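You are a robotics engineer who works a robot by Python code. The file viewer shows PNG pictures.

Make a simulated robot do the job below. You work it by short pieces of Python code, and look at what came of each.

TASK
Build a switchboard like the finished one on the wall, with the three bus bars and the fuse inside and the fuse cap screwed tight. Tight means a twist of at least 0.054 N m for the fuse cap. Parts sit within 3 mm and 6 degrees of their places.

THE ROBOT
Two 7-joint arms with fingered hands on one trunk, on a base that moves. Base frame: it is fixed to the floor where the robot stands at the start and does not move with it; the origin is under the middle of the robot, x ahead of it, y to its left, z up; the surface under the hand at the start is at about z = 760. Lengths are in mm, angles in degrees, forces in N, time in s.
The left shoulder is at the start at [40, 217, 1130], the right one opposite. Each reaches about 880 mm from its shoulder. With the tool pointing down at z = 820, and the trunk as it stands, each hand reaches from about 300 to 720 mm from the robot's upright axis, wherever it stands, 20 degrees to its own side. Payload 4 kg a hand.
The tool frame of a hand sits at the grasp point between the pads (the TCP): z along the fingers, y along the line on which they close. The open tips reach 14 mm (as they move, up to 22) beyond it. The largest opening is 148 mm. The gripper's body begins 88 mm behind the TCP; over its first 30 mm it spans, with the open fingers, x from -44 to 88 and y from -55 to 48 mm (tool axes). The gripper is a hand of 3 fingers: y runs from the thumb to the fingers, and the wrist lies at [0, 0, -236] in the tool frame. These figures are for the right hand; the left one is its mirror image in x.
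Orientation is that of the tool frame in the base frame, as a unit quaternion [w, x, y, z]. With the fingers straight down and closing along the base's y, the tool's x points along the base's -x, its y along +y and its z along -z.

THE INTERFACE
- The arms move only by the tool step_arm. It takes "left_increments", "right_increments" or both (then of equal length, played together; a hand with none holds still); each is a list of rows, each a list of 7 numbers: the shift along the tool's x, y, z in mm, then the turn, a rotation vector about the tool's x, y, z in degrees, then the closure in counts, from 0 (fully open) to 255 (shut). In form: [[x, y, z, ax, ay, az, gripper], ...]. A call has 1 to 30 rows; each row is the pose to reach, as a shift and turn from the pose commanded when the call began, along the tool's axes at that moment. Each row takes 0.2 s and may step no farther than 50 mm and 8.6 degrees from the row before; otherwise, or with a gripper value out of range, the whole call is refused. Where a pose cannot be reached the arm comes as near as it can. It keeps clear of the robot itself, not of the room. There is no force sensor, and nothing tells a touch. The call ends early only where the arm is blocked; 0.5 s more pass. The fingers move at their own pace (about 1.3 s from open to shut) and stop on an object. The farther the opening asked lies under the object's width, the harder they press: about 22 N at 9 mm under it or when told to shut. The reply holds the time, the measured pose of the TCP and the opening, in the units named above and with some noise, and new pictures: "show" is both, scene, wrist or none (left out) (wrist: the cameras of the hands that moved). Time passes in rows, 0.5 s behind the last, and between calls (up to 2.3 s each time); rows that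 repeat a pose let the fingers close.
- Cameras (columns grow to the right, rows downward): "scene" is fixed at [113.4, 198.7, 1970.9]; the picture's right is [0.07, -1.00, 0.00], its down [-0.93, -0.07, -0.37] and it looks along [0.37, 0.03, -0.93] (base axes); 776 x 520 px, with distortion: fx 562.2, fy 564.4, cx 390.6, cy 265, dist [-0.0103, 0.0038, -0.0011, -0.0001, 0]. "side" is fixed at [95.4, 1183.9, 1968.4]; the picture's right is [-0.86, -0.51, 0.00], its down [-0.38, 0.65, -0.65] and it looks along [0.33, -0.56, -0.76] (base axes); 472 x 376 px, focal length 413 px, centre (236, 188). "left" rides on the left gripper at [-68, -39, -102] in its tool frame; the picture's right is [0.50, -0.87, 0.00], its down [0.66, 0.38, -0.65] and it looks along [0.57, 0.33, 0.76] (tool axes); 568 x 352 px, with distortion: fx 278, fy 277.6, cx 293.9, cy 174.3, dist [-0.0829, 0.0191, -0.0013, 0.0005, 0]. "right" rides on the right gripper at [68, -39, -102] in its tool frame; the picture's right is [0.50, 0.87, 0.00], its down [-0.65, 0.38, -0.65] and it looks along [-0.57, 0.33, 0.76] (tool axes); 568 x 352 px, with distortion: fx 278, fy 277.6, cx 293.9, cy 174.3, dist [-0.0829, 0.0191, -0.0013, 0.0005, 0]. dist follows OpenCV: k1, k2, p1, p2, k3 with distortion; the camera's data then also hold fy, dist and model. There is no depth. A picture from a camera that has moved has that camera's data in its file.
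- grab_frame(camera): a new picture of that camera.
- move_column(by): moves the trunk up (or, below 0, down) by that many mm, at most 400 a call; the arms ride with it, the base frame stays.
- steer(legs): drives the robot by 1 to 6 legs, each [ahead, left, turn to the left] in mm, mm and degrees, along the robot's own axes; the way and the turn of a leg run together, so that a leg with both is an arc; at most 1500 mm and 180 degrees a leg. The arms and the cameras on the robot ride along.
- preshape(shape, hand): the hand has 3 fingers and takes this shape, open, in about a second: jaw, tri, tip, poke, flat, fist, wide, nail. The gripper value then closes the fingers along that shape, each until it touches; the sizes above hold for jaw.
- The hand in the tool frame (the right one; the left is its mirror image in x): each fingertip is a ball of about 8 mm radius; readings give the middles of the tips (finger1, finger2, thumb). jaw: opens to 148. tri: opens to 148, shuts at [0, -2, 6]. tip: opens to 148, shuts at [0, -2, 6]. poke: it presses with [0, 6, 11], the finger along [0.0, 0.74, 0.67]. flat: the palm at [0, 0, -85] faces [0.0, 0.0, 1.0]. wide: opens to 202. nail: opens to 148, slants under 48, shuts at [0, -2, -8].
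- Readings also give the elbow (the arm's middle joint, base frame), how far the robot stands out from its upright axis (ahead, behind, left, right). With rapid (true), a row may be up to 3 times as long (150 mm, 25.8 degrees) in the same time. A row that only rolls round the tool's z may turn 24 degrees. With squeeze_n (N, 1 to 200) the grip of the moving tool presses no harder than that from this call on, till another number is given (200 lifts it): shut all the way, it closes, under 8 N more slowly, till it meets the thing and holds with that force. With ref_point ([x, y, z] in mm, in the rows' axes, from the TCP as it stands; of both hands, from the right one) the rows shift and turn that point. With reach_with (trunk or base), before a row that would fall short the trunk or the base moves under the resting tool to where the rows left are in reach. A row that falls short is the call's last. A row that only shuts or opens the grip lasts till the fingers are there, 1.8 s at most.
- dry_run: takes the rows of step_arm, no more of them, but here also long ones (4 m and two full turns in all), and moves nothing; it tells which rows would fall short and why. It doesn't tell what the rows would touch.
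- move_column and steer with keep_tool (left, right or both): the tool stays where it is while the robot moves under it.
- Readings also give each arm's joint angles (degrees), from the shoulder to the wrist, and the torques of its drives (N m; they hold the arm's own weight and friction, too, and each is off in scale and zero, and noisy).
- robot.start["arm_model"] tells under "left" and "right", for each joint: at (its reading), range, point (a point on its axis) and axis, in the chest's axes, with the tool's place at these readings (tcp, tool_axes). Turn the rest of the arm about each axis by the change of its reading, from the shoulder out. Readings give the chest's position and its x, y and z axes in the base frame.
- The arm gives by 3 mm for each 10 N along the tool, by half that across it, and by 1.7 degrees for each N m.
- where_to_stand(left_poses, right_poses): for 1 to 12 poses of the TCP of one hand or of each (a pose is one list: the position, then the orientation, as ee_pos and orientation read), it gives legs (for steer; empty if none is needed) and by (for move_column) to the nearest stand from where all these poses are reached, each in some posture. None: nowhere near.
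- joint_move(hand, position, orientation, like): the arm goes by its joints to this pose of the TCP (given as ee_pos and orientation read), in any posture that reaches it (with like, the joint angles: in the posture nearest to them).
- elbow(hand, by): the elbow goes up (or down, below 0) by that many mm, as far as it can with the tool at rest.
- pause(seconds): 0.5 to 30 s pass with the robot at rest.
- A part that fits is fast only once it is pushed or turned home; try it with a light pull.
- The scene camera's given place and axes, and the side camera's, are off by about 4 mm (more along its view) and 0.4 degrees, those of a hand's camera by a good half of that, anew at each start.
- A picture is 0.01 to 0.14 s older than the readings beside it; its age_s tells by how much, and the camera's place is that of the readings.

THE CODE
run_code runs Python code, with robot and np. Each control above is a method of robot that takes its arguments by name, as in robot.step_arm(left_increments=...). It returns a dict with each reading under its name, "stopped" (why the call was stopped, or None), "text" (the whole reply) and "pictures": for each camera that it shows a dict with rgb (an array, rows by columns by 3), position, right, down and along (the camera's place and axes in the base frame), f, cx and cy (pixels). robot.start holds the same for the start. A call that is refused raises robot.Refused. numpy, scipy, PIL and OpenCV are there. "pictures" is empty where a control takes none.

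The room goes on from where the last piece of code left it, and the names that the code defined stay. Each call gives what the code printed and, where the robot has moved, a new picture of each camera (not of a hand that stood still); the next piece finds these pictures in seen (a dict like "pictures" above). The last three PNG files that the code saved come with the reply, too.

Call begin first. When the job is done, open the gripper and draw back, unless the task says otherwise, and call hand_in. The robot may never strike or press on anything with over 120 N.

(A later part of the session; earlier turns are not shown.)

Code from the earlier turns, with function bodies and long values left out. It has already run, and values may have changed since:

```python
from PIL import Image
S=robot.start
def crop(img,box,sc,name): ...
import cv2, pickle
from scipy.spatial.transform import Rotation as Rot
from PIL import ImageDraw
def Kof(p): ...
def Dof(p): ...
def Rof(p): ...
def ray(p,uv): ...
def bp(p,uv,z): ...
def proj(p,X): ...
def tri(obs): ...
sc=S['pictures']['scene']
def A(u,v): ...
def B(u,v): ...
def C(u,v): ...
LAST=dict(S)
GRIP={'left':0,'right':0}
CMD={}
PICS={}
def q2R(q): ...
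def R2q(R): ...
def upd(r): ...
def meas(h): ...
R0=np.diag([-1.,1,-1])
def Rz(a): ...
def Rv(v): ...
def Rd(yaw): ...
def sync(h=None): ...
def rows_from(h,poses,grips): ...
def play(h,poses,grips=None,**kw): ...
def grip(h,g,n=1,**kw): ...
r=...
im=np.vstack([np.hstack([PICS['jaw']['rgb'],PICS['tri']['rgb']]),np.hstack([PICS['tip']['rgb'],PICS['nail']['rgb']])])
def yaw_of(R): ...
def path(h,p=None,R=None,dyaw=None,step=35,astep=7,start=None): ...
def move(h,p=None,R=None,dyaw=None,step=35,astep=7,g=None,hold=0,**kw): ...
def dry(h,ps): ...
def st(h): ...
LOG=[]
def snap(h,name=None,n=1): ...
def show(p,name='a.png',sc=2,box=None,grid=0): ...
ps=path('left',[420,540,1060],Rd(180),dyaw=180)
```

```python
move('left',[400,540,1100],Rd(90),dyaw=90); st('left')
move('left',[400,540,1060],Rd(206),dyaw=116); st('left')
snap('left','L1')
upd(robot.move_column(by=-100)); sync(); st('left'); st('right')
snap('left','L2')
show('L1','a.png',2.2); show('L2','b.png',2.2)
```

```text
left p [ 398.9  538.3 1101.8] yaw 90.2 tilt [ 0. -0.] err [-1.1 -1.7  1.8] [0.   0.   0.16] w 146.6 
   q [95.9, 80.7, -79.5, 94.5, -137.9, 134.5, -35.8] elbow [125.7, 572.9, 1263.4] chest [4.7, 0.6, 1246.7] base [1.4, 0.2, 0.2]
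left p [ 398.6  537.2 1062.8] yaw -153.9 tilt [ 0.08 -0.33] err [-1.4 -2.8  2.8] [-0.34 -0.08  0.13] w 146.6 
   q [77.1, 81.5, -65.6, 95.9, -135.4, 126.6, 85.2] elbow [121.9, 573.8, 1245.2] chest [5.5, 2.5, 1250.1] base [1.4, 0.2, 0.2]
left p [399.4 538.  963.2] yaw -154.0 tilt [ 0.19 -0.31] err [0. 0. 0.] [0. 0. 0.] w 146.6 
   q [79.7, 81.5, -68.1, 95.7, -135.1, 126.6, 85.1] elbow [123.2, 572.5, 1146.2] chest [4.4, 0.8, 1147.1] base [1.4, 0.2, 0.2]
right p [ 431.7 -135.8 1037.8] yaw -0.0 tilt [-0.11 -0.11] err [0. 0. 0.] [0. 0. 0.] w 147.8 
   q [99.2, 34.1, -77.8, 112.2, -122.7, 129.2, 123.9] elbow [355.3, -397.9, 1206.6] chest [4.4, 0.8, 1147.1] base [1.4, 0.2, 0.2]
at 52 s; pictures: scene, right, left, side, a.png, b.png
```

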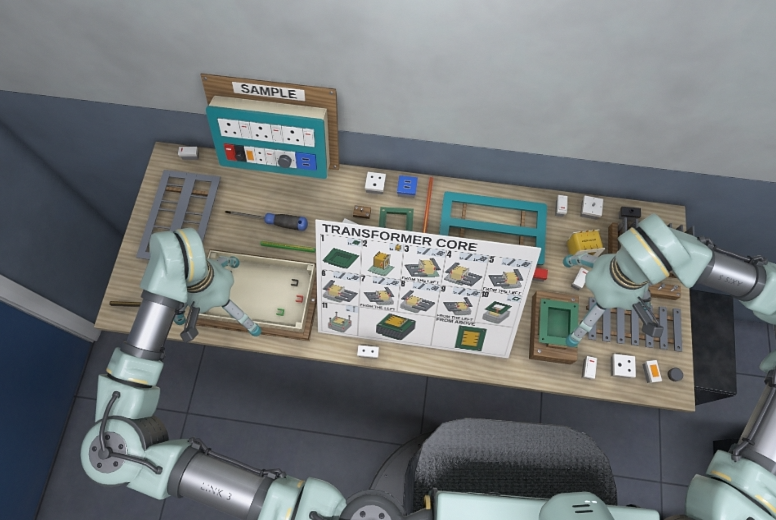

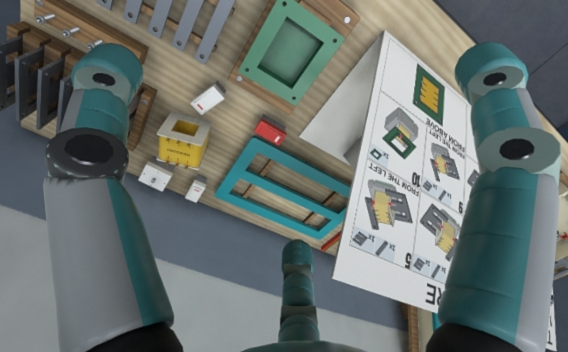

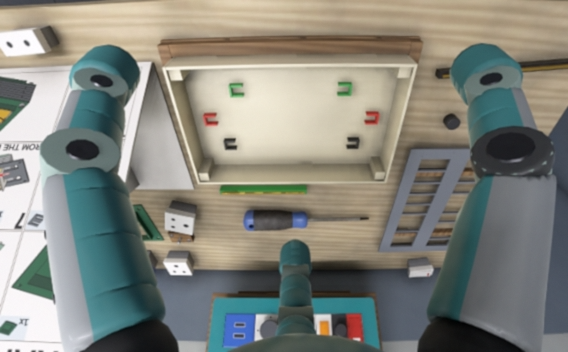

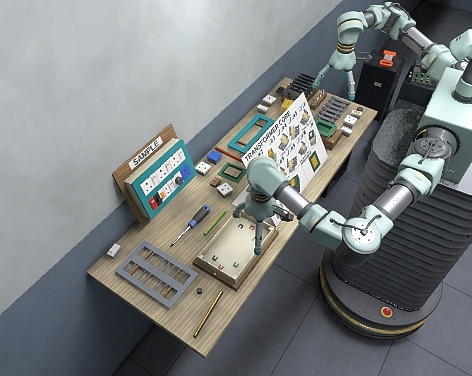

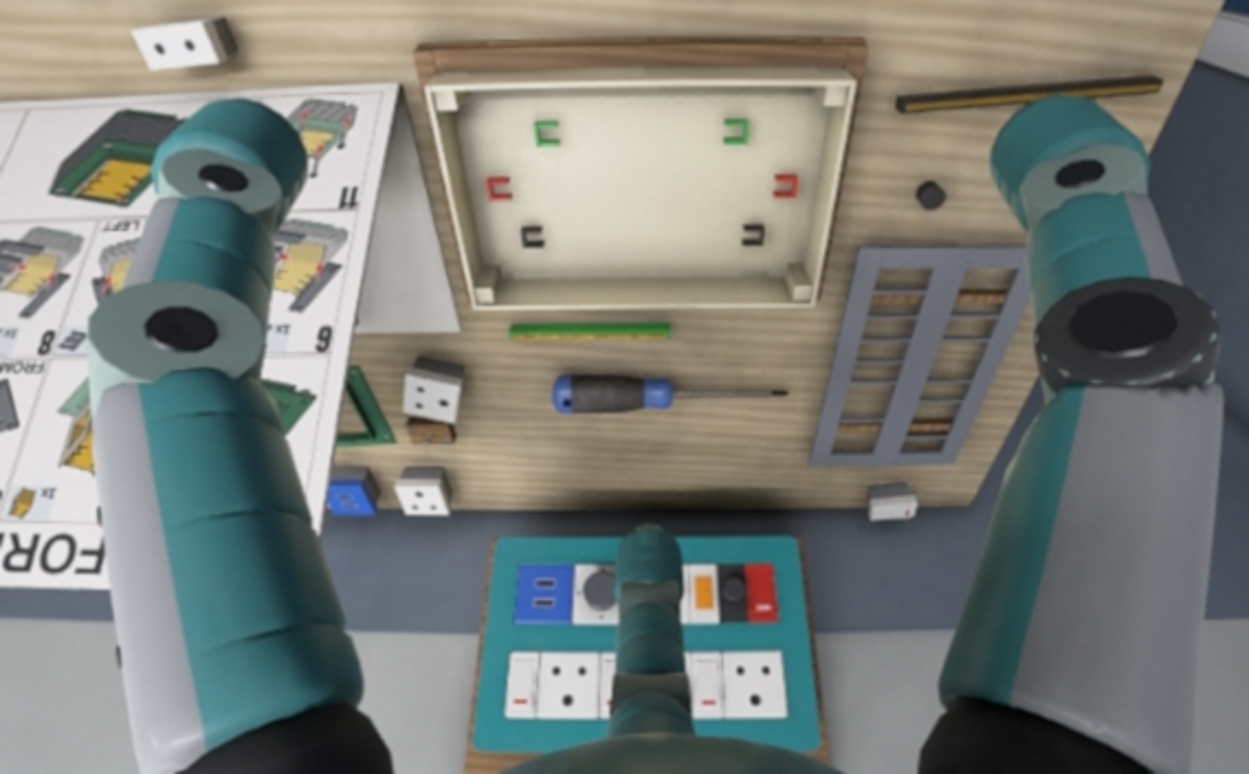

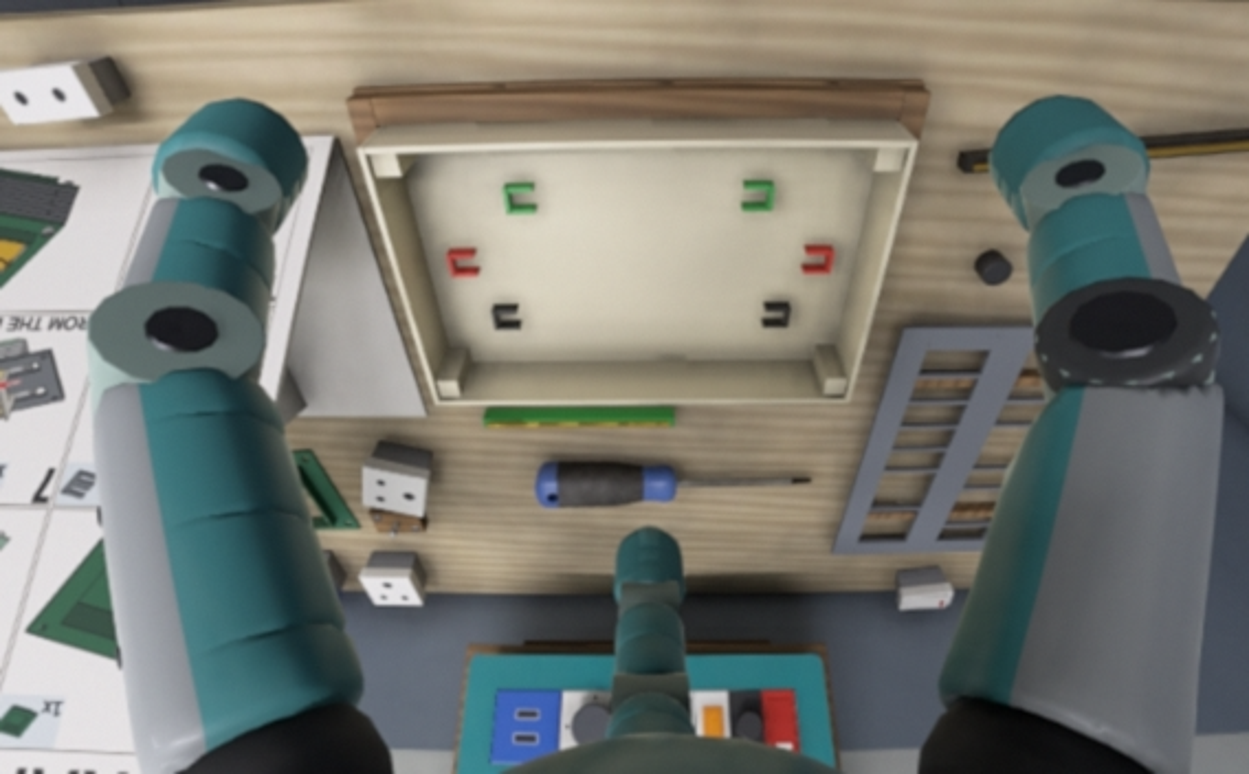

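```python
move('left',[440,535,890]); st('left'); snap('left','L3',n=3); st('left')
move('left',[490,560,890],dyaw=-90); st('left'); snap('left','L4',n=3); st('left')
move('left',[530,535,890],dyaw=-90); st('left'); snap('left','L5',n=3); st('left')
show('L3','a.png',2.4); show('L4','b.png',2.4); show('L5','c.png',2.4)
```

```text
left p [439.2 535.4 889. ] yaw -154.0 tilt [ 0.08 -0.34] err [-0.8  0.4 -1. ] [-0.03  0.11 -0.  ] w 146.6 
   q [70.0, 75.3, -68.2, 88.1, -131.6, 112.3, 91.1] elbow [156.6, 563.5, 1120.4] chest [4.7, 0.8, 1147.3] base [1.4, 0.2, 0.2]
left p [439.6 535.1 888.8] yaw -154.0 tilt [ 0.08 -0.34] err [-0.4  0.1 -1.2] [-0.03  0.11 -0.  ] w 146.6 
   q [70.0, 75.3, -68.1, 88.2, -131.6, 112.2, 91.1] elbow [158.0, 564.3, 1120.5] chest [4.7, 0.7, 1147.3] base [1.4, 0.2, 0.2]
left p [489.  560.7 888.7] yaw 116.1 tilt [-0.35  0.08] err [-1.   0.7 -1.3] [0.27 0.04 0.13] w 146.6 
   q [81.5, 67.3, -80.7, 70.3, -129.3, 110.2, -6.8] elbow [207.5, 543.7, 1130.6] chest [4.9, 0.7, 1147.3] base [1.4, 0.2, 0.2]
left p [489.2 560.5 888.6] yaw 116.0 tilt [-0.35  0.09] err [-0.8  0.5 -1.4] [ 0.27  0.04 -0.03] w 146.6 
   q [81.5, 67.3, -80.7, 70.4, -129.3, 110.2, -6.8] elbow [207.5, 543.7, 1130.6] chest [4.9, 0.7, 1147.3] base [1.4, 0.2, 0.2]
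left p [529.7 535.2 888.8] yaw 26.1 tilt [-0.13  0.56] err [-0.3  0.2 -1.2] [ 0.25 -0.06  0.11] w 146.6 
   q [88.4, 60.6, -91.6, 64.5, -123.1, 105.0, -93.1] elbow [246.0, 520.2, 1141.8] chest [4.3, 1.0, 1148.2] base [1.4, 0.2, 0.2]
left p [529.7 535.3 888.6] yaw 26.0 tilt [0.01 0.47] err [-0.3  0.3 -1.4] [ 0.16 -0.2  -0.  ] w 146.6 
   q [88.4, 60.6, -91.6, 64.5, -123.1, 104.9, -93.1] elbow [246.0, 520.2, 1141.8] chest [4.3, 1.0, 1148.2] base [1.4, 0.2, 0.2]
at 61 s; pictures: scene, left, side, a.png, b.png, c.png
```

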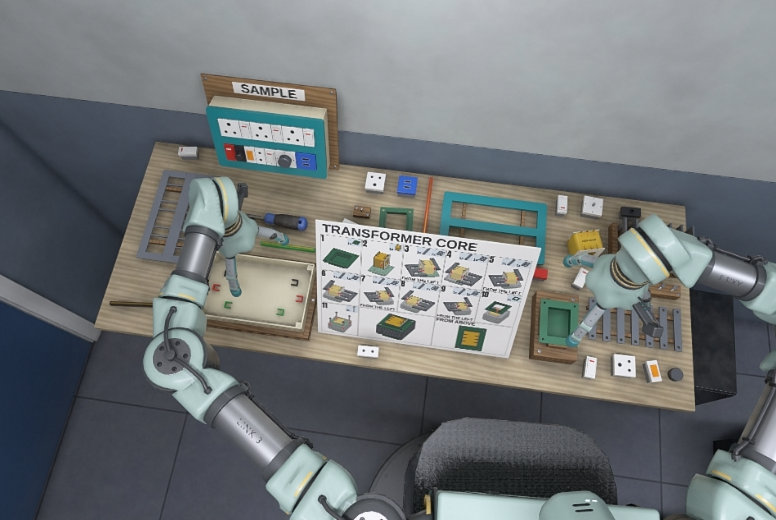

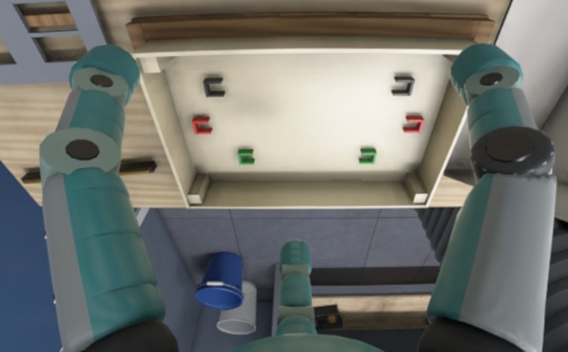

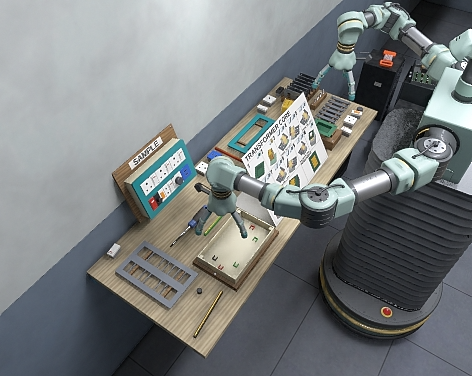

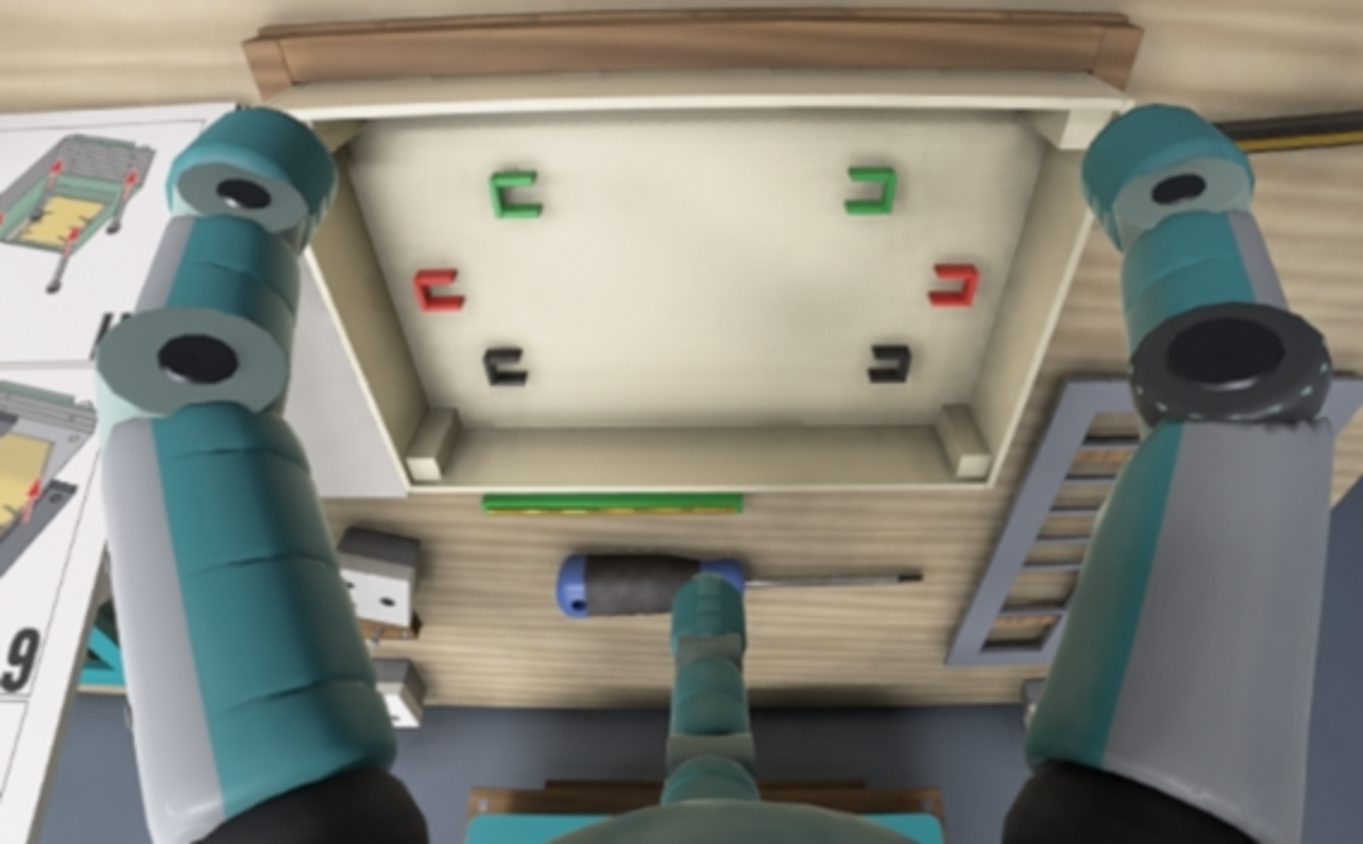

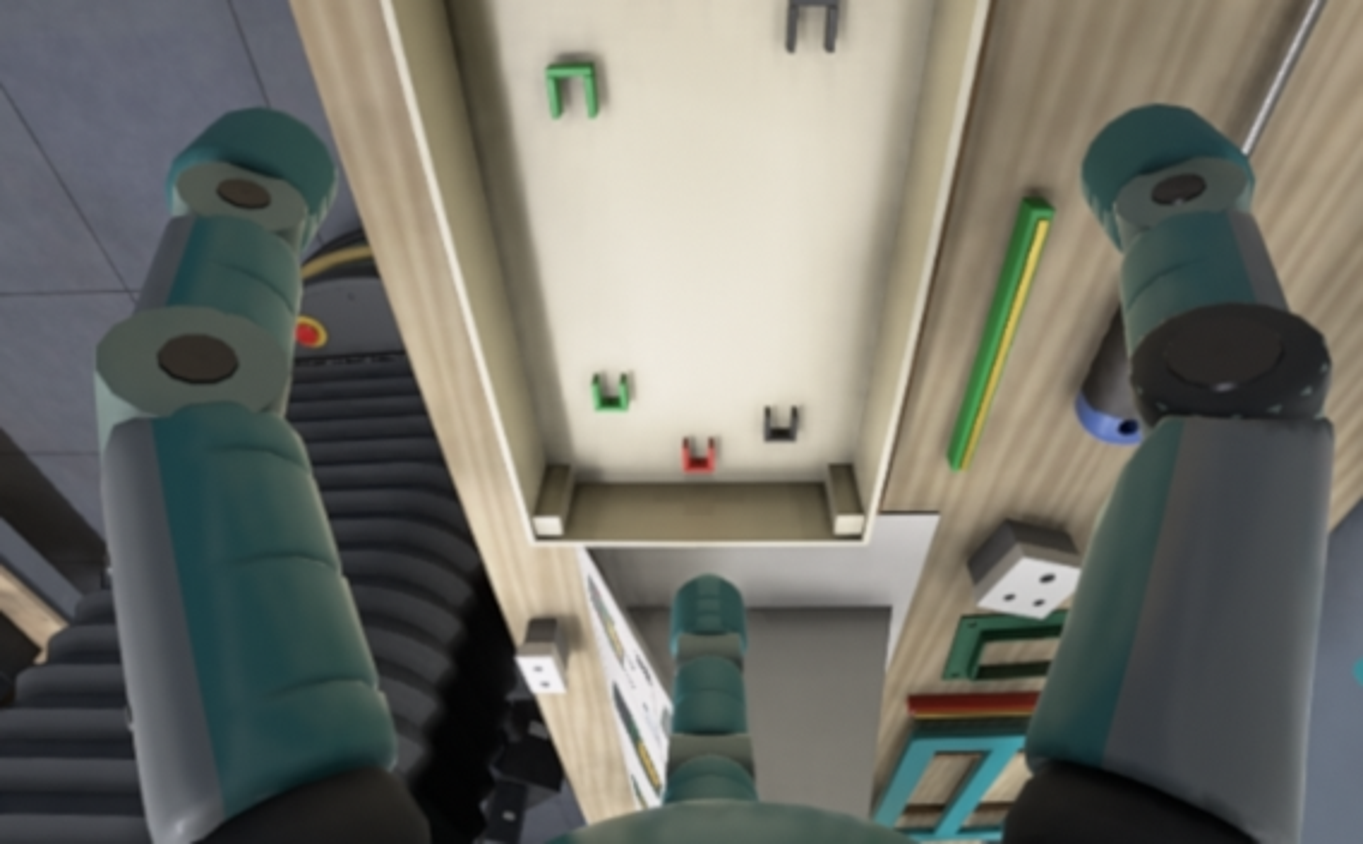

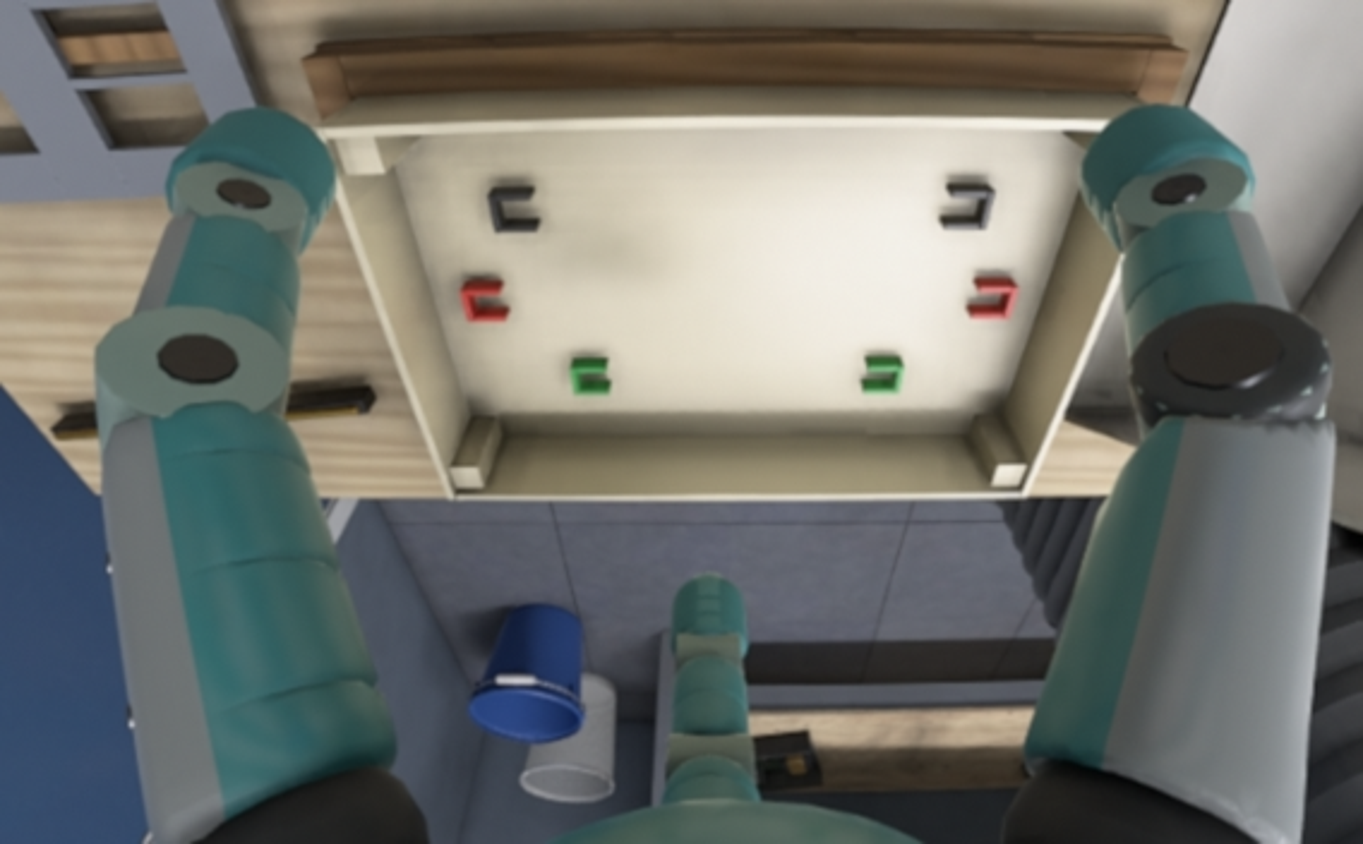

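```python
CAMT={'left':np.array([-68,-39,-102.]),'right':np.array([68,-39,-102.])}
move('left',[480,545,960],dyaw=90); move('left',[480,545,1000],dyaw=90); st('left')
ax=Rz(-4)@np.array([0,-1.,0])
Rl=Rv(ax*25)@Rd(206)
cam=np.array([520,530,1060.]); tcp=cam-Rl@CAMT['left']; print(tcp, tcp-236*Rl[:,2], [tcp+Rl@np.array(t) for t in LAST['left_fingertips']])
ps=path('left',tcp,Rl); print(dry('left',ps))
play('left',ps); st('left'); p=snap('left','S1',n=4)
show(p,None,2.4).rotate(180).save('a.png')
```

```text
left p [478.3 545.3 998.7] yaw -153.9 tilt [ 0.05 -0.22] err [-1.7  0.3 -1.3] [0.09 0.14 0.11] w 146.6 
   q [89.5, 67.8, -72.9, 74.7, -144.4, 134.2, 72.6] elbow [206.1, 544.5, 1163.2] chest [6.7, 1.6, 1155.3] base [1.4, 0.2, 0.2]
[ 633.89  522.26 1000.69] [ 534.39  529.22 1214.57] [array([594.49, 453.75, 977.86]), array([ 709.06,  515.97, 1029.68]), array([604.38, 595.12, 977.97])]
every row is in reach
left fingertips at the last pose, as now bent (base frame): [[594.0, 454.0, 976.0], [709.0, 516.0, 1028.0], [604.0, 595.0, 977.0]]
left p [632.8 523.9 998. ] yaw -151.7 tilt [23.92 -1.62] err [-1.09  1.64 -2.69] [ 0.11  0.26 -0.07] w 146.6 
   q [79.2, 55.9, -54.6, 62.0, -139.4, 102.5, 85.0] elbow [263.8, 504.3, 1128.2] chest [7.1, 1.5, 1155.2] base [1.4, 0.2, 0.2]
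at 69 s; pictures: scene, left, side, a.png
```

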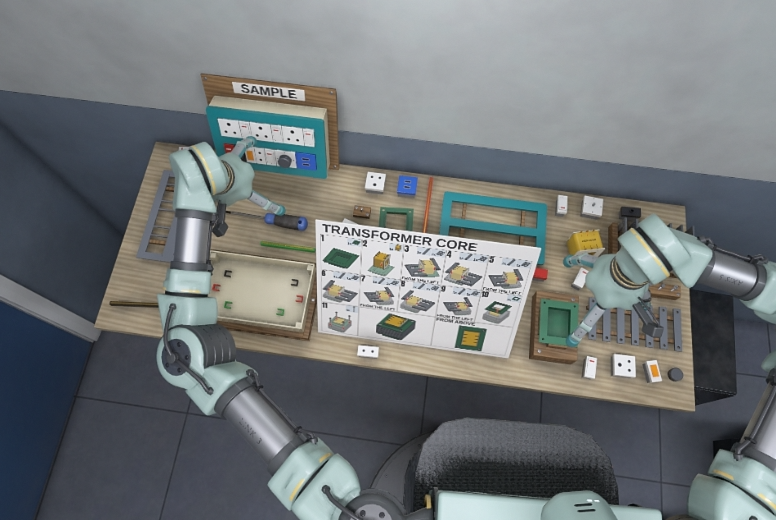

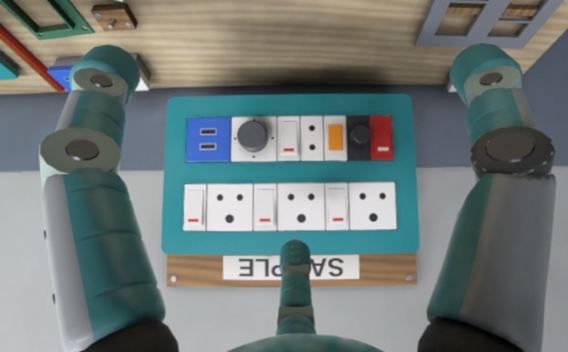

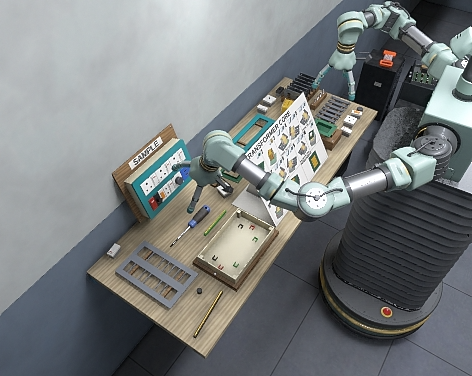

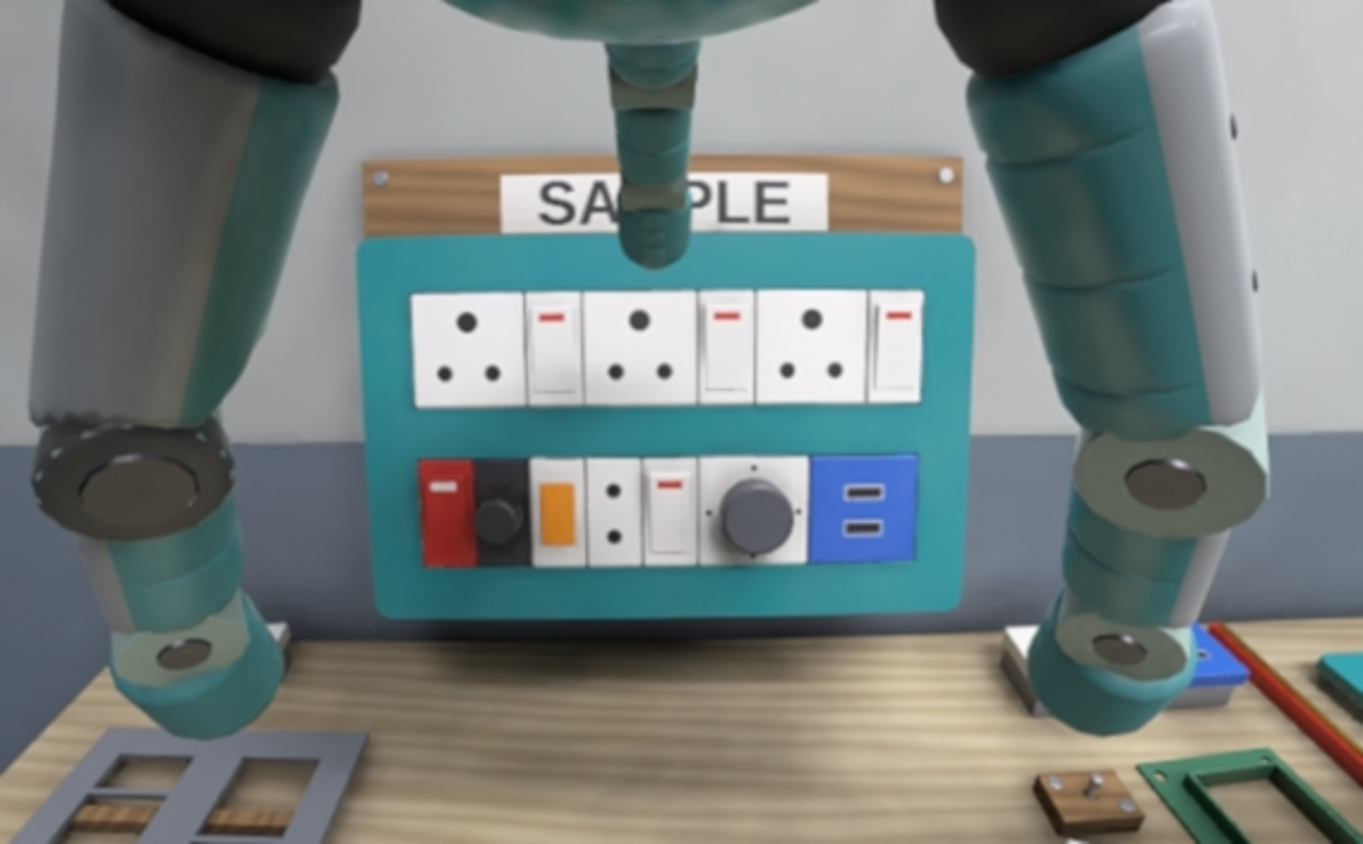

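```python
import time
t0=time.time()
move('left',[500,560,1000],Rd(206)); 
ps=path('left',[490,660,870],Rd(240)); print(dry('left',ps)); play('left',ps); st('left'); snap('left','G1',n=3)
ps=path('left',[470,690,830],Rd(240)); print(dry('left',ps)); play('left',ps); st('left'); snap('left','G2',n=3)
show('G1',None,2.4).rotate(180).save('a.png'); show('G2',None,2.4).rotate(180).save('b.png')
print(time.time()-t0)
for n,uv in [('door1',(95,345)),('door2',(35,520)),('blackR',(695,405)),('blackR2',(714,442))]: print(n,bp(sc,uv,0))
print('bucket',bp(PICS['L5'],(540/2.4,640/2.4),0),'shelf',bp(PICS['L5'],(680/2.4,640/2.4),0))
```

```text
every row is in reach
left fingertips at the last pose, as now bent (base frame): [[489.0, 578.0, 863.0], [560.0, 701.0, 864.0], [418.0, 701.0, 864.0]]
left p [487.9 662.1 868.3] yaw -120.0 tilt [0. 0.] err [-2.1  2.1 -1.7] [-0.  0.  0.] w 146.6 
   q [74.1, 59.8, -64.0, 37.3, -140.4, 110.7, 89.7] elbow [241.4, 519.0, 1114.6] chest [6.8, 1.8, 1155.2] base [1.4, 0.2, 0.2]
every row is in reach
left fingertips at the last pose, as now bent (base frame): [[469.0, 609.0, 823.0], [540.0, 731.0, 824.0], [398.0, 732.0, 824.0]]
left p [467.5 691.6 828.4] yaw -120.0 tilt [-0.06  0.1 ] err [-2.5  1.6 -1.6] [0.1  0.06 0.  ] w 146.6 
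   q [70.6, 57.8, -61.9, 26.0, -137.2, 103.4, 83.9] elbow [250.5, 509.7, 1096.3] chest [6.7, 2.0, 1155.2] base [1.4, 0.2, 0.2]
6.739973783493042
door1 [ 502.18 1288.16    0.  ]
door2 [ -73.98 1330.63    0.  ]
blackR [ 449.15 -827.57    0.  ]
blackR2 [ 330.58 -876.94    0.  ]
bucket [-1047.44  1120.45     0.  ] shelf [-1062.52   723.73     0.  ]
at 75 s; pictures: scene, left, side, a.png, b.png
```

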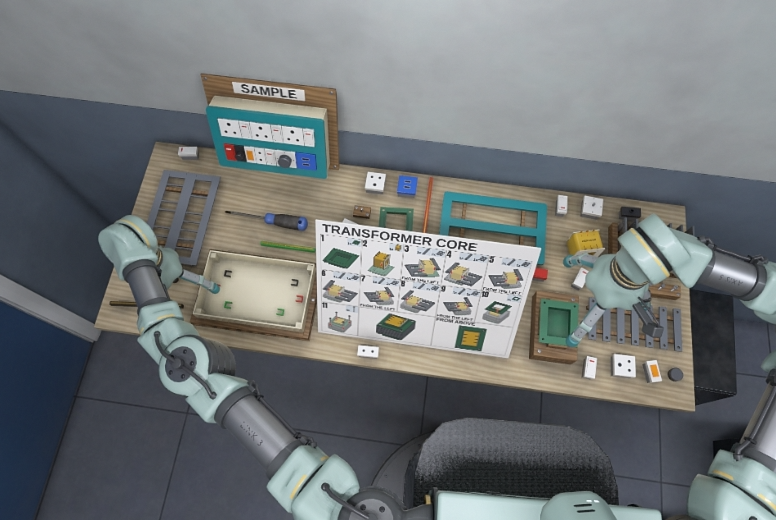

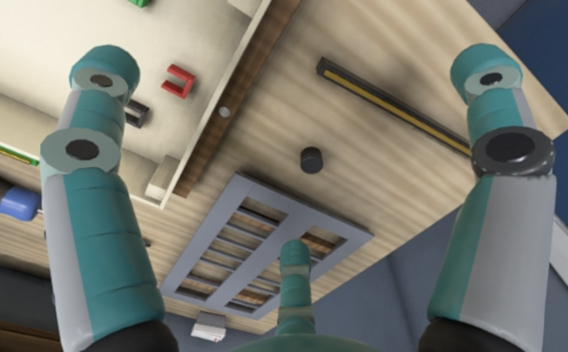

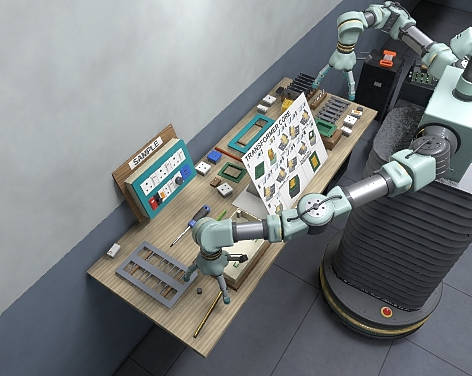

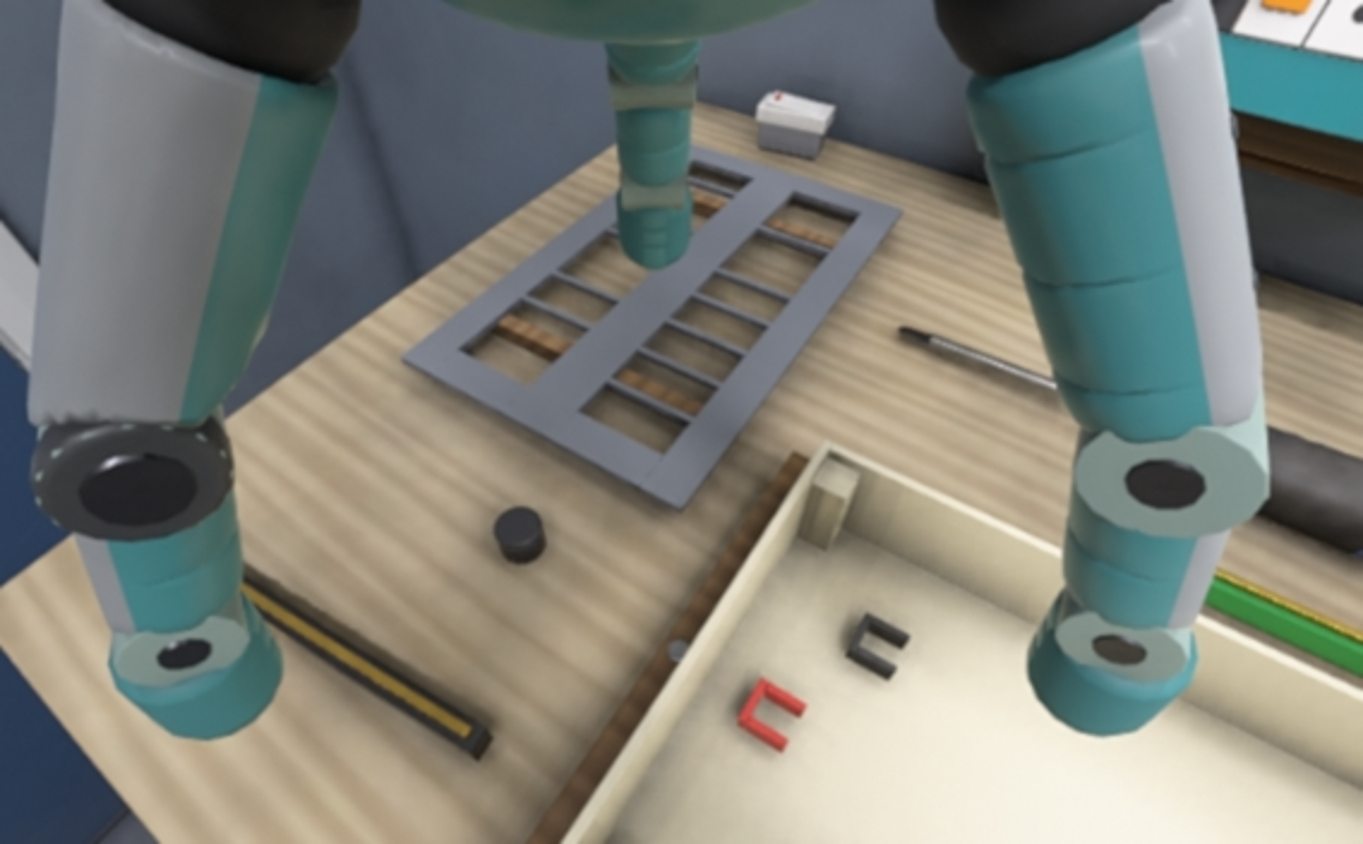

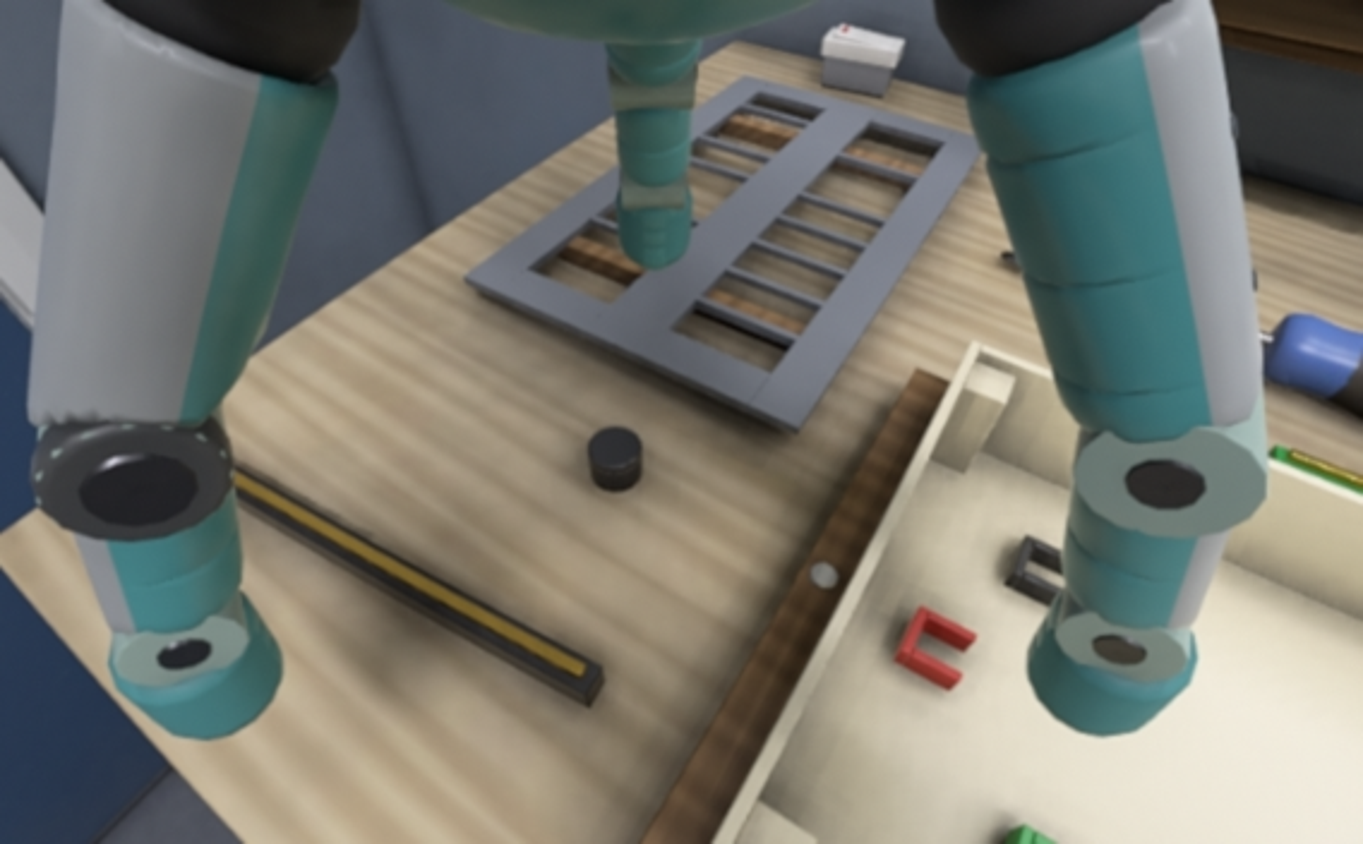

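```python
def U(u,v,s=2.4): return ((u+0.5)/s-0.5,(v+0.5)/s-0.5)
def U180(u,v,s=2.4): 
    a,b=U(u,v,s); return (567-a,351-b)
P=PICS
pts={
'rimFR':[('L1',U(471,308,2.2)),('L2',U(434,404,2.2)),('L3',U(410,491)),('L4',U(869,545)),('L5',None)],
'rimFL':[('L1',U(816,306,2.2)),('L2',U(851,401,2.2)),('L3',U(992,489)),('L5',U(320,127)),('G1',U180(826,443)),('G2',U180(974,341))],
'rimNR':[('L1',U(425,85,2.2)),('L2',U(357,147,2.2)),('L4',U(531,545)),('L5',U(1027,498))],
'rimNL':[('L1',U(857,80,2.2)),('L2',U(917,140,2.2)),('L3',U(1135,101)),('L5',U(451,499))],
'postFL':[('L2',U(833,385,2.2)),('L3',U(973,464)),('L5',U(360,155)),('G1',U180(836,477)),('G2',U180(988,384))],
'postFR':[('L2',U(450,388,2.2)),('L3',U(426,469)),('L4',U(847,524))],
'postNR':[('L2',U(388,166,2.2)),('L4',U(548,526)),('L5',U(1009,475))],
'gridNR':[('L1',U(860,248,2.2)),('L2',U(905,328,2.2)),('L3',U(1065,380)),('G1',U180(682,506)),('G2',U180(796,426))],
'gridFR':[('L1',U(809,465,2.2)),('L2',U(833,553,2.2)),('L3',U(946,665)),('G1',U180(902,208))],
'gridNL':[('G1',U180(403,356)),('G2',U180(467,275))],
'cap':[('L1',U(931,195,2.2)),('L2',U(995,268,2.2)),('G1',U180(518,527)),('G2',U180(614,448))],
'screw':[('G1',U180(679,651)),('G2',U180(824,575))],
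}
for k,o in pts.items():
    print(k,*tri([(P[n],uv) for n,uv in o if uv is not None]))
```

```text
rimFR [548.41 403.9  808.07] [[0.8, -0.2], [0.6, 0.2], [-2.7, 0.2], [0.3, -0.5]]
rimFL [561.77 641.8  807.19] [[-0.8, -1.0], [-0.3, -0.2], [1.0, -0.8], [-4.5, -1.1], [-1.0, 1.3], [-1.9, -0.8]]
rimNR [400.54 413.85 808.97] [[-0.2, -0.2], [0.2, 0.8], [-0.4, -0.6], [0.4, 0.2]]
rimNL [414.33 649.02 808.61] [[-1.2, -0.5], [0.3, 1.0], [1.3, -1.0], [-0.6, -0.2]]
postFL [552.21 633.59 802.83] [[1.6, -0.6], [1.1, -0.2], [-1.2, -1.8], [-1.6, -1.0], [-3.1, -0.6]]
postFR [537.96 415.97 806.34] [[0.5, -0.1], [-0.8, 0.0], [0.1, -0.1]]
postNR [410.41 422.64 805.68] [[-0.4, 0.2], [0.3, -0.9], [0.3, 0.7]]
gridNR [543.29 682.46 764.93] [[0.4, -0.2], [-0.2, -0.2], [0.4, 0.4], [-0.9, 0.9], [0.1, -1.2]]
gridFR [772.88 667.94 771.3 ] [[0.5, 0.0], [-0.0, 0.3], [-0.1, 0.3], [-0.3, -0.9]]
gridNL [542.54 818.39 776.76] [[0.0, 0.0], [-0.0, -0.0]]
cap [503.3  726.06 768.4 ] [[1.3, -0.0], [1.0, 0.6], [-1.5, -0.7], [-1.3, -2.1]]
screw [487.63 654.58 781.37] [[0.2, 0.5], [-0.3, -0.5]]
at 75 s; pictures: none, as the robot has not moved
```

```python
src=r'''
from scipy.optimize import least_squares
from scipy.ndimage import map_coordinates, gaussian_filter, binary_dilation
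HE={'left':np.zeros(6),'right':np.zeros(6)}   # correction in camera frame: t(mm), r(deg)
def corr(p,he=None,dx=None):
    """picture with corrected camera pose; dx = extra world shift/rot about the camera"""
    q=dict(p); R=Rof(p.get('raw',p)); pos=np.array(p.get('raw',p)['position'],float)
    if he is None: he=HE.get(p.get('hand'),np.zeros(6))
    pos=pos+R@he[:3]; R=R@Rv(he[3:6])
    if dx is not None:
        Rx=Rv(dx[3:]); c=p.get('tcp',pos); pos=c+Rx@(pos-c)+dx[:3]; R=Rx@R
    q['raw']=p.get('raw',{k:p[k] for k in ('position','right','down','along')})
    q['position']=pos; q['right'],q['down'],q['along']=R.T; q['_R']=R
    return q
def fproj(p,X):
    R=p['_R'] if '_R' in p else Rof(p)
    Xc=(np.asarray(X,float)-p['position'])@R
    x=Xc[...,0]/Xc[...,2]; y=Xc[...,1]/Xc[...,2]; k1,k2,p1,p2,k3=Dof(p); r2=x*x+y*y; s=1+k1*r2+k2*r2*r2
    return np.stack([p['f']*(x*s+2*p1*x*y+p2*(r2+2*x*x))+p['cx'],p.get('fy',p['f'])*(y*s+p1*(r2+2*y*y)+2*p2*x*y)+p['cy']],-1)
OPENPOLY=[[(66,70),(85,44),(118,40),(144,62),(132,120),(128,175),(170,290),(185,352),(55,352),(40,200),(36,140),(62,115)],
          [(448,62),(470,39),(503,42),(527,70),(530,120),(558,150),(558,230),(545,352),(420,352),(428,300),(468,175),(462,110)],
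          [(277,250),(286,236),(304,236),(315,250),(322,332),(385,352),(215,352),(272,332)]]
def fmask(p,mode=None):
    mode=mode or p.get('mask','auto')
    m=np.zeros(p['rgb'].shape[:2],np.uint8)
    if mode=='none' or 'tips' not in p: return m>0
    r=np.mean([np.hypot(t[0],t[1]) for t in p['tips']])
    if r>76 and r<90:
        for po in OPENPOLY: cv2.fillPoly(m,[np.array(po,np.int32)],1)
        return m>0
    a=p['rgb'].astype(float); teal=(a[...,1]>a[...,0]*1.22+4)&(a[...,2]>a[...,0]*1.22+4)&(a[...,1]>a[...,2]*0.86)&(a[...,1]<a[...,2]*1.2)
    if mode!='geo': m[teal]=1
    s=1 if p['hand']=='right' else -1
    cp={'position':np.array([68.3*s,-39.4,-101.7]),'_R':np.array([[0.5,0.866*s,0],[-0.655*s,0.378,-0.654],[-0.566*s,0.327,0.757]]).T,'f':278,'cx':293.9,'cy':174.3,'dist':p['dist']}
    for t in p['tips']:
        t=np.array(t); rr=np.hypot(*t[:2]); e=np.r_[t[:2]/rr,0]
        chain=[(t,8.5),(t+e*(14-rr*0.1)+[0,0,-15],9.5),(e*(40+rr*0.42)+[0,0,-40],11.5),(e*42+[0,0,-85],13)]
        for (a0,r0),(a1,r1) in zip(chain[:-1],chain[1:]):
            for w in np.linspace(0,1,8):
                c=a0*(1-w)+a1*w; z=(c-cp['position'])@cp['_R'][:,2]
                if z<25: continue
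                uv=fproj(cp,c); d=np.linalg.norm(c-cp['position'])
                if np.abs(uv).max()<1500: cv2.circle(m,(int(uv[0]),int(uv[1])),int((r0*(1-w)+r1*w)*278/z),1,-1)
    return binary_dilation(m>0,iterations=2)
def occluded(cam,X,cubs,eps=0.15):
    occ=np.zeros(len(X),bool)
    for c,Rc,h in cubs:
        o=(cam-c)@Rc; d=(X-c)@Rc-o; d=np.where(np.abs(d)<1e-9,1e-9,d); hh=np.array(h)-eps
        t1=(-hh-o)/d; t2=(hh-o)/d
        tn=np.minimum(t1,t2).max(1); tf=np.maximum(t1,t2).min(1)
        occ|=(tn<tf)&(tn<1)&(tf>0)
    return occ
def detect(p,segs,kinds,cubs=(),w=4,sp=3,thr=4,trim=2.5,extra=None):
    """segs (N,2,3); kinds: 'e' any edge,'r' bright ridge,'d' dark ridge,'+'/'-' brighter/darker to the left of the segment (seen from above), or a colour weight vector tuple"""
    img=p.get('_f'); 
    if img is None: img=p['_f']=gaussian_filter(p['rgb'].astype(float),(0.5,0.5,0))
    if '_m' not in p: p['_m']=fmask(p)
    m=p['_m'] if extra is None else p['_m']|extra; H,W=m.shape; out=[]
    off=np.arange(-w-1.5,w+1.51,0.25); al=p['along']
    for i,(s,k) in enumerate(zip(segs,kinds)):
        if min((s-p['position'])@al)<10: continue
        Xc=(s-p['position'])@Rof(p)
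        e=fproj(p,s); L=min(np.linalg.norm(e[1]-e[0]),700)
        if L<2*trim+0.5:
            if trim>0: continue
        n=max(1,int((L-2*trim)/sp)); t=(trim+(np.arange(n)+0.5)*(L-2*trim)/n)/L
        X=s[0]+np.outer(t,s[1]-s[0]); uv=fproj(p,X); tg=fproj(p,X+(s[1]-s[0])*1e-3)-uv; tg/=np.linalg.norm(tg,axis=1)[:,None]
        nr=np.c_[tg[:,1],-tg[:,0]]   # left of the direction, as seen in the picture
        Xc=(X-p['position'])@Rof(p)
        ok=(uv[:,0]>w+2)&(uv[:,0]<W-w-3)&(uv[:,1]>w+2)&(uv[:,1]<H-w-3)&(np.hypot(Xc[:,0],Xc[:,1])<1.6*Xc[:,2])
        if len(cubs): ok&=~occluded(p['position'],X,cubs)
        for j in np.where(ok)[0]:
            q=uv[j]+np.outer(off,nr[j])
            if m[int(uv[j,1]+.5),int(uv[j,0]+.5)]: continue
            pr=np.mean([[map_coordinates(img[...,c],(q+tg[j]*a)[:,::-1].T,order=1,mode='nearest') for c in range(3)] for a in (-1,0,1)],0).T
            if isinstance(k,str) and k in 'rd':
                l=pr.mean(1)*(1 if k=='r' else -1); g=np.minimum(l[6:-6]-l[:-12],l[6:-6]-l[12:]); g=np.where(g>0,l[6:-6]-0.5*(l[:-12]+l[12:]),g); oo=off[6:-6]
            else:
                d=(pr[6:]-pr[:-6])/1.5; oo=off[3:-3]
                if isinstance(k,str): g=np.sqrt((d**2).mean(1)) if k=='e' else d.mean(1)*(1 if k=='+' else -1)
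                else: g=d@np.array(k)
            pk=np.where((g[1:-1]>=g[:-2])&(g[1:-1]>g[2:])&(g[1:-1]>thr)&(np.abs(oo[1:-1])<=w))[0]+1
            if not len(pk): continue
            a=pk[np.argmax(g[pk]*np.exp(-0.5*(oo[pk]/(0.7*w))**2))]
            lo=a; hi=a; lim=0.6*g[a]
            while lo>0 and g[lo-1]>lim and g[lo-1]<=g[lo]: lo-=1
            while hi<len(g)-1 and g[hi+1]>lim and g[hi+1]<=g[hi]: hi+=1
            ww=g[lo:hi+1]-lim; o=(oo[lo:hi+1]*ww).sum()/ww.sum()
            z=uv[j]+o*nr[j]
            if m[int(z[1]+.5),int(z[0]+.5)]: continue
            out.append([i,t[j],z[0],z[1],nr[j,0],nr[j,1],g[a]])
    return np.array(out).reshape(-1,7)
def eres(p,segs,D):
    i=D[:,0].astype(int); X=segs[i,0]+D[:,1:2]*(segs[i,1]-segs[i,0])
    return ((fproj(p,X)-D[:,2:4])*D[:,4:6]).sum(1)
def overlay(p,segs=None,D=None,box=None,sc=2.4,pts=None,cubs=(),rot=False,col=(255,0,255),gain=1):
    if box is None: box=(0,0,p['rgb'].shape[1],p['rgb'].shape[0])
    box=tuple(int(b) for b in box)
    rgb=p['rgb'] if gain==1 else (255*(p['rgb']/255.)**(1/gain)).astype(np.uint8)
    im=show(rgb,None,sc,box); dr=ImageDraw.Draw(im); f=lambda uv:((uv[0]-box[0]+.5)*sc-.5,(uv[1]-box[1]+.5)*sc-.5)
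    if segs is not None:
        for s in segs:
            if min((s-p['position'])@p['along'])<10: continue
            e=fproj(p,s); n=int(min(400,np.linalg.norm(e[1]-e[0])*sc/4))+2
            X=s[0]+np.outer(np.linspace(0,1,n),s[1]-s[0])
            if len(cubs): X=X[~occluded(p['position'],X,cubs)]
            for uv in fproj(p,X):
                x,y=f(uv); dr.rectangle([x-.4,y-.4,x+.6,y+.6],fill=col)
    if D is not None:
        for d in D:
            x,y=f(d[2:4]); dr.ellipse([x-1,y-1,x+1,y+1],fill=(0,255,0))
    if pts is not None:
        for uv in fproj(p,np.array(pts,float).reshape(-1,3)):
            x,y=f(uv); dr.line([x-5,y,x+5,y],fill=(255,255,0)); dr.line([x,y-5,x,y+5],fill=(255,255,0))
    return im.rotate(180) if rot else im
def rect(u0,u1,v0,v1,z):
    c=np.array([[u0,v0,z],[u1,v0,z],[u1,v1,z],[u0,v1,z]],float)  # counter-clockwise: inside is on the left
    return [np.array([c[i],c[(i+1)%4]]) for i in range(4)]
def circ(u,v,z,r,n=16):
    a=np.linspace(0,2*np.pi,n+1); rr=r*(1+(1-np.cos(np.pi/n))*0.5); c=np.c_[u+rr*np.cos(a),v+rr*np.sin(a),np.full(n+1,z)]
    return [np.array([c[i],c[i+1]]) for i in range(n)]
def cub(u0,u1,v0,v1,z0,z1): return (np.array([u0+u1,v0+v1,z0+z1])/2.,np.eye(3),np.array([u1-u0,v1-v0,z1-z0])/2.)
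def place(segs,cubs,o,R):
    o=np.array(o,float)
    return np.array(segs)@R.T+o,[(R@c+o,R@Rc,h) for c,Rc,h in cubs]
def tile(ims,cols,name='a.png'):
    w=max(i.width for i in ims); h=max(i.height for i in ims); rows=(len(ims)+cols-1)//cols
    o=Image.new('RGB',(w*cols,h*rows))
    for k,i in enumerate(ims): o.paste(i,((k%cols)*w,(k//cols)*h))
    o.save(name); return o
def ortho(p,o,R,ur,vr,ppm=4):
    """picture resampled on the plane through o spanned by R's x (right) and y (up)"""
    u=np.arange(ur[0],ur[1],1/ppm)+.5/ppm; v=np.arange(vr[1],vr[0],-1/ppm)-.5/ppm
    X=np.array(o,float)+u[None,:,None]*R[:,0]+v[:,None,None]*R[:,1]
    uv=fproj(p,X).astype(np.float32)
    return cv2.remap(p['rgb'],uv[...,0],uv[...,1],cv2.INTER_CUBIC)
def oimg(p,o,R,ur,vr,ppm=4,tick=10,gain=1,lines=()):
    a=ortho(p,o,R,ur,vr,ppm)
    if gain!=1: a=(255*(a/255.)**(1/gain)).astype(np.uint8)
    im=Image.fromarray(a); dr=ImageDraw.Draw(im); f=lambda u,v:((u-ur[0])*ppm-.5,(vr[1]-v)*ppm-.5)
    for u in np.arange(np.ceil(ur[0]/tick)*tick,ur[1],tick):
        x,_=f(u,0); dr.line([x,0,x,7],fill=(255,255,0)); dr.text((x+2,7),'%d'%u,fill=(255,0,0))
        for v in np.arange(np.ceil(vr[0]/tick)*tick,vr[1],tick):
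            x,y=f(u,v); dr.rectangle([x-.5,y-.5,x+.5,y+.5],fill=(255,0,255))
    for v in np.arange(np.ceil(vr[0]/tick)*tick,vr[1],tick):
        _,y=f(0,v); dr.line([0,y,7,y],fill=(255,255,0)); dr.text((8,y-5),'%d'%v,fill=(255,0,0))
    for s in lines: dr.line([*f(*s[0][:2]),*f(*s[1][:2])],fill=(255,0,255))
    return im
'''
open('lib_fit.py','w').write(src); exec(src)
BOXR=Rz(-93.5)
o=np.array([481.3,527.2,772])
tile([oimg(corr(P[n]),o,BOXR,(-110,110),(-60,60),3.2) for n in ['L2','L3','L4','L5','G1','G2']],2)
```

```text
at 75 s; pictures: a.png
```

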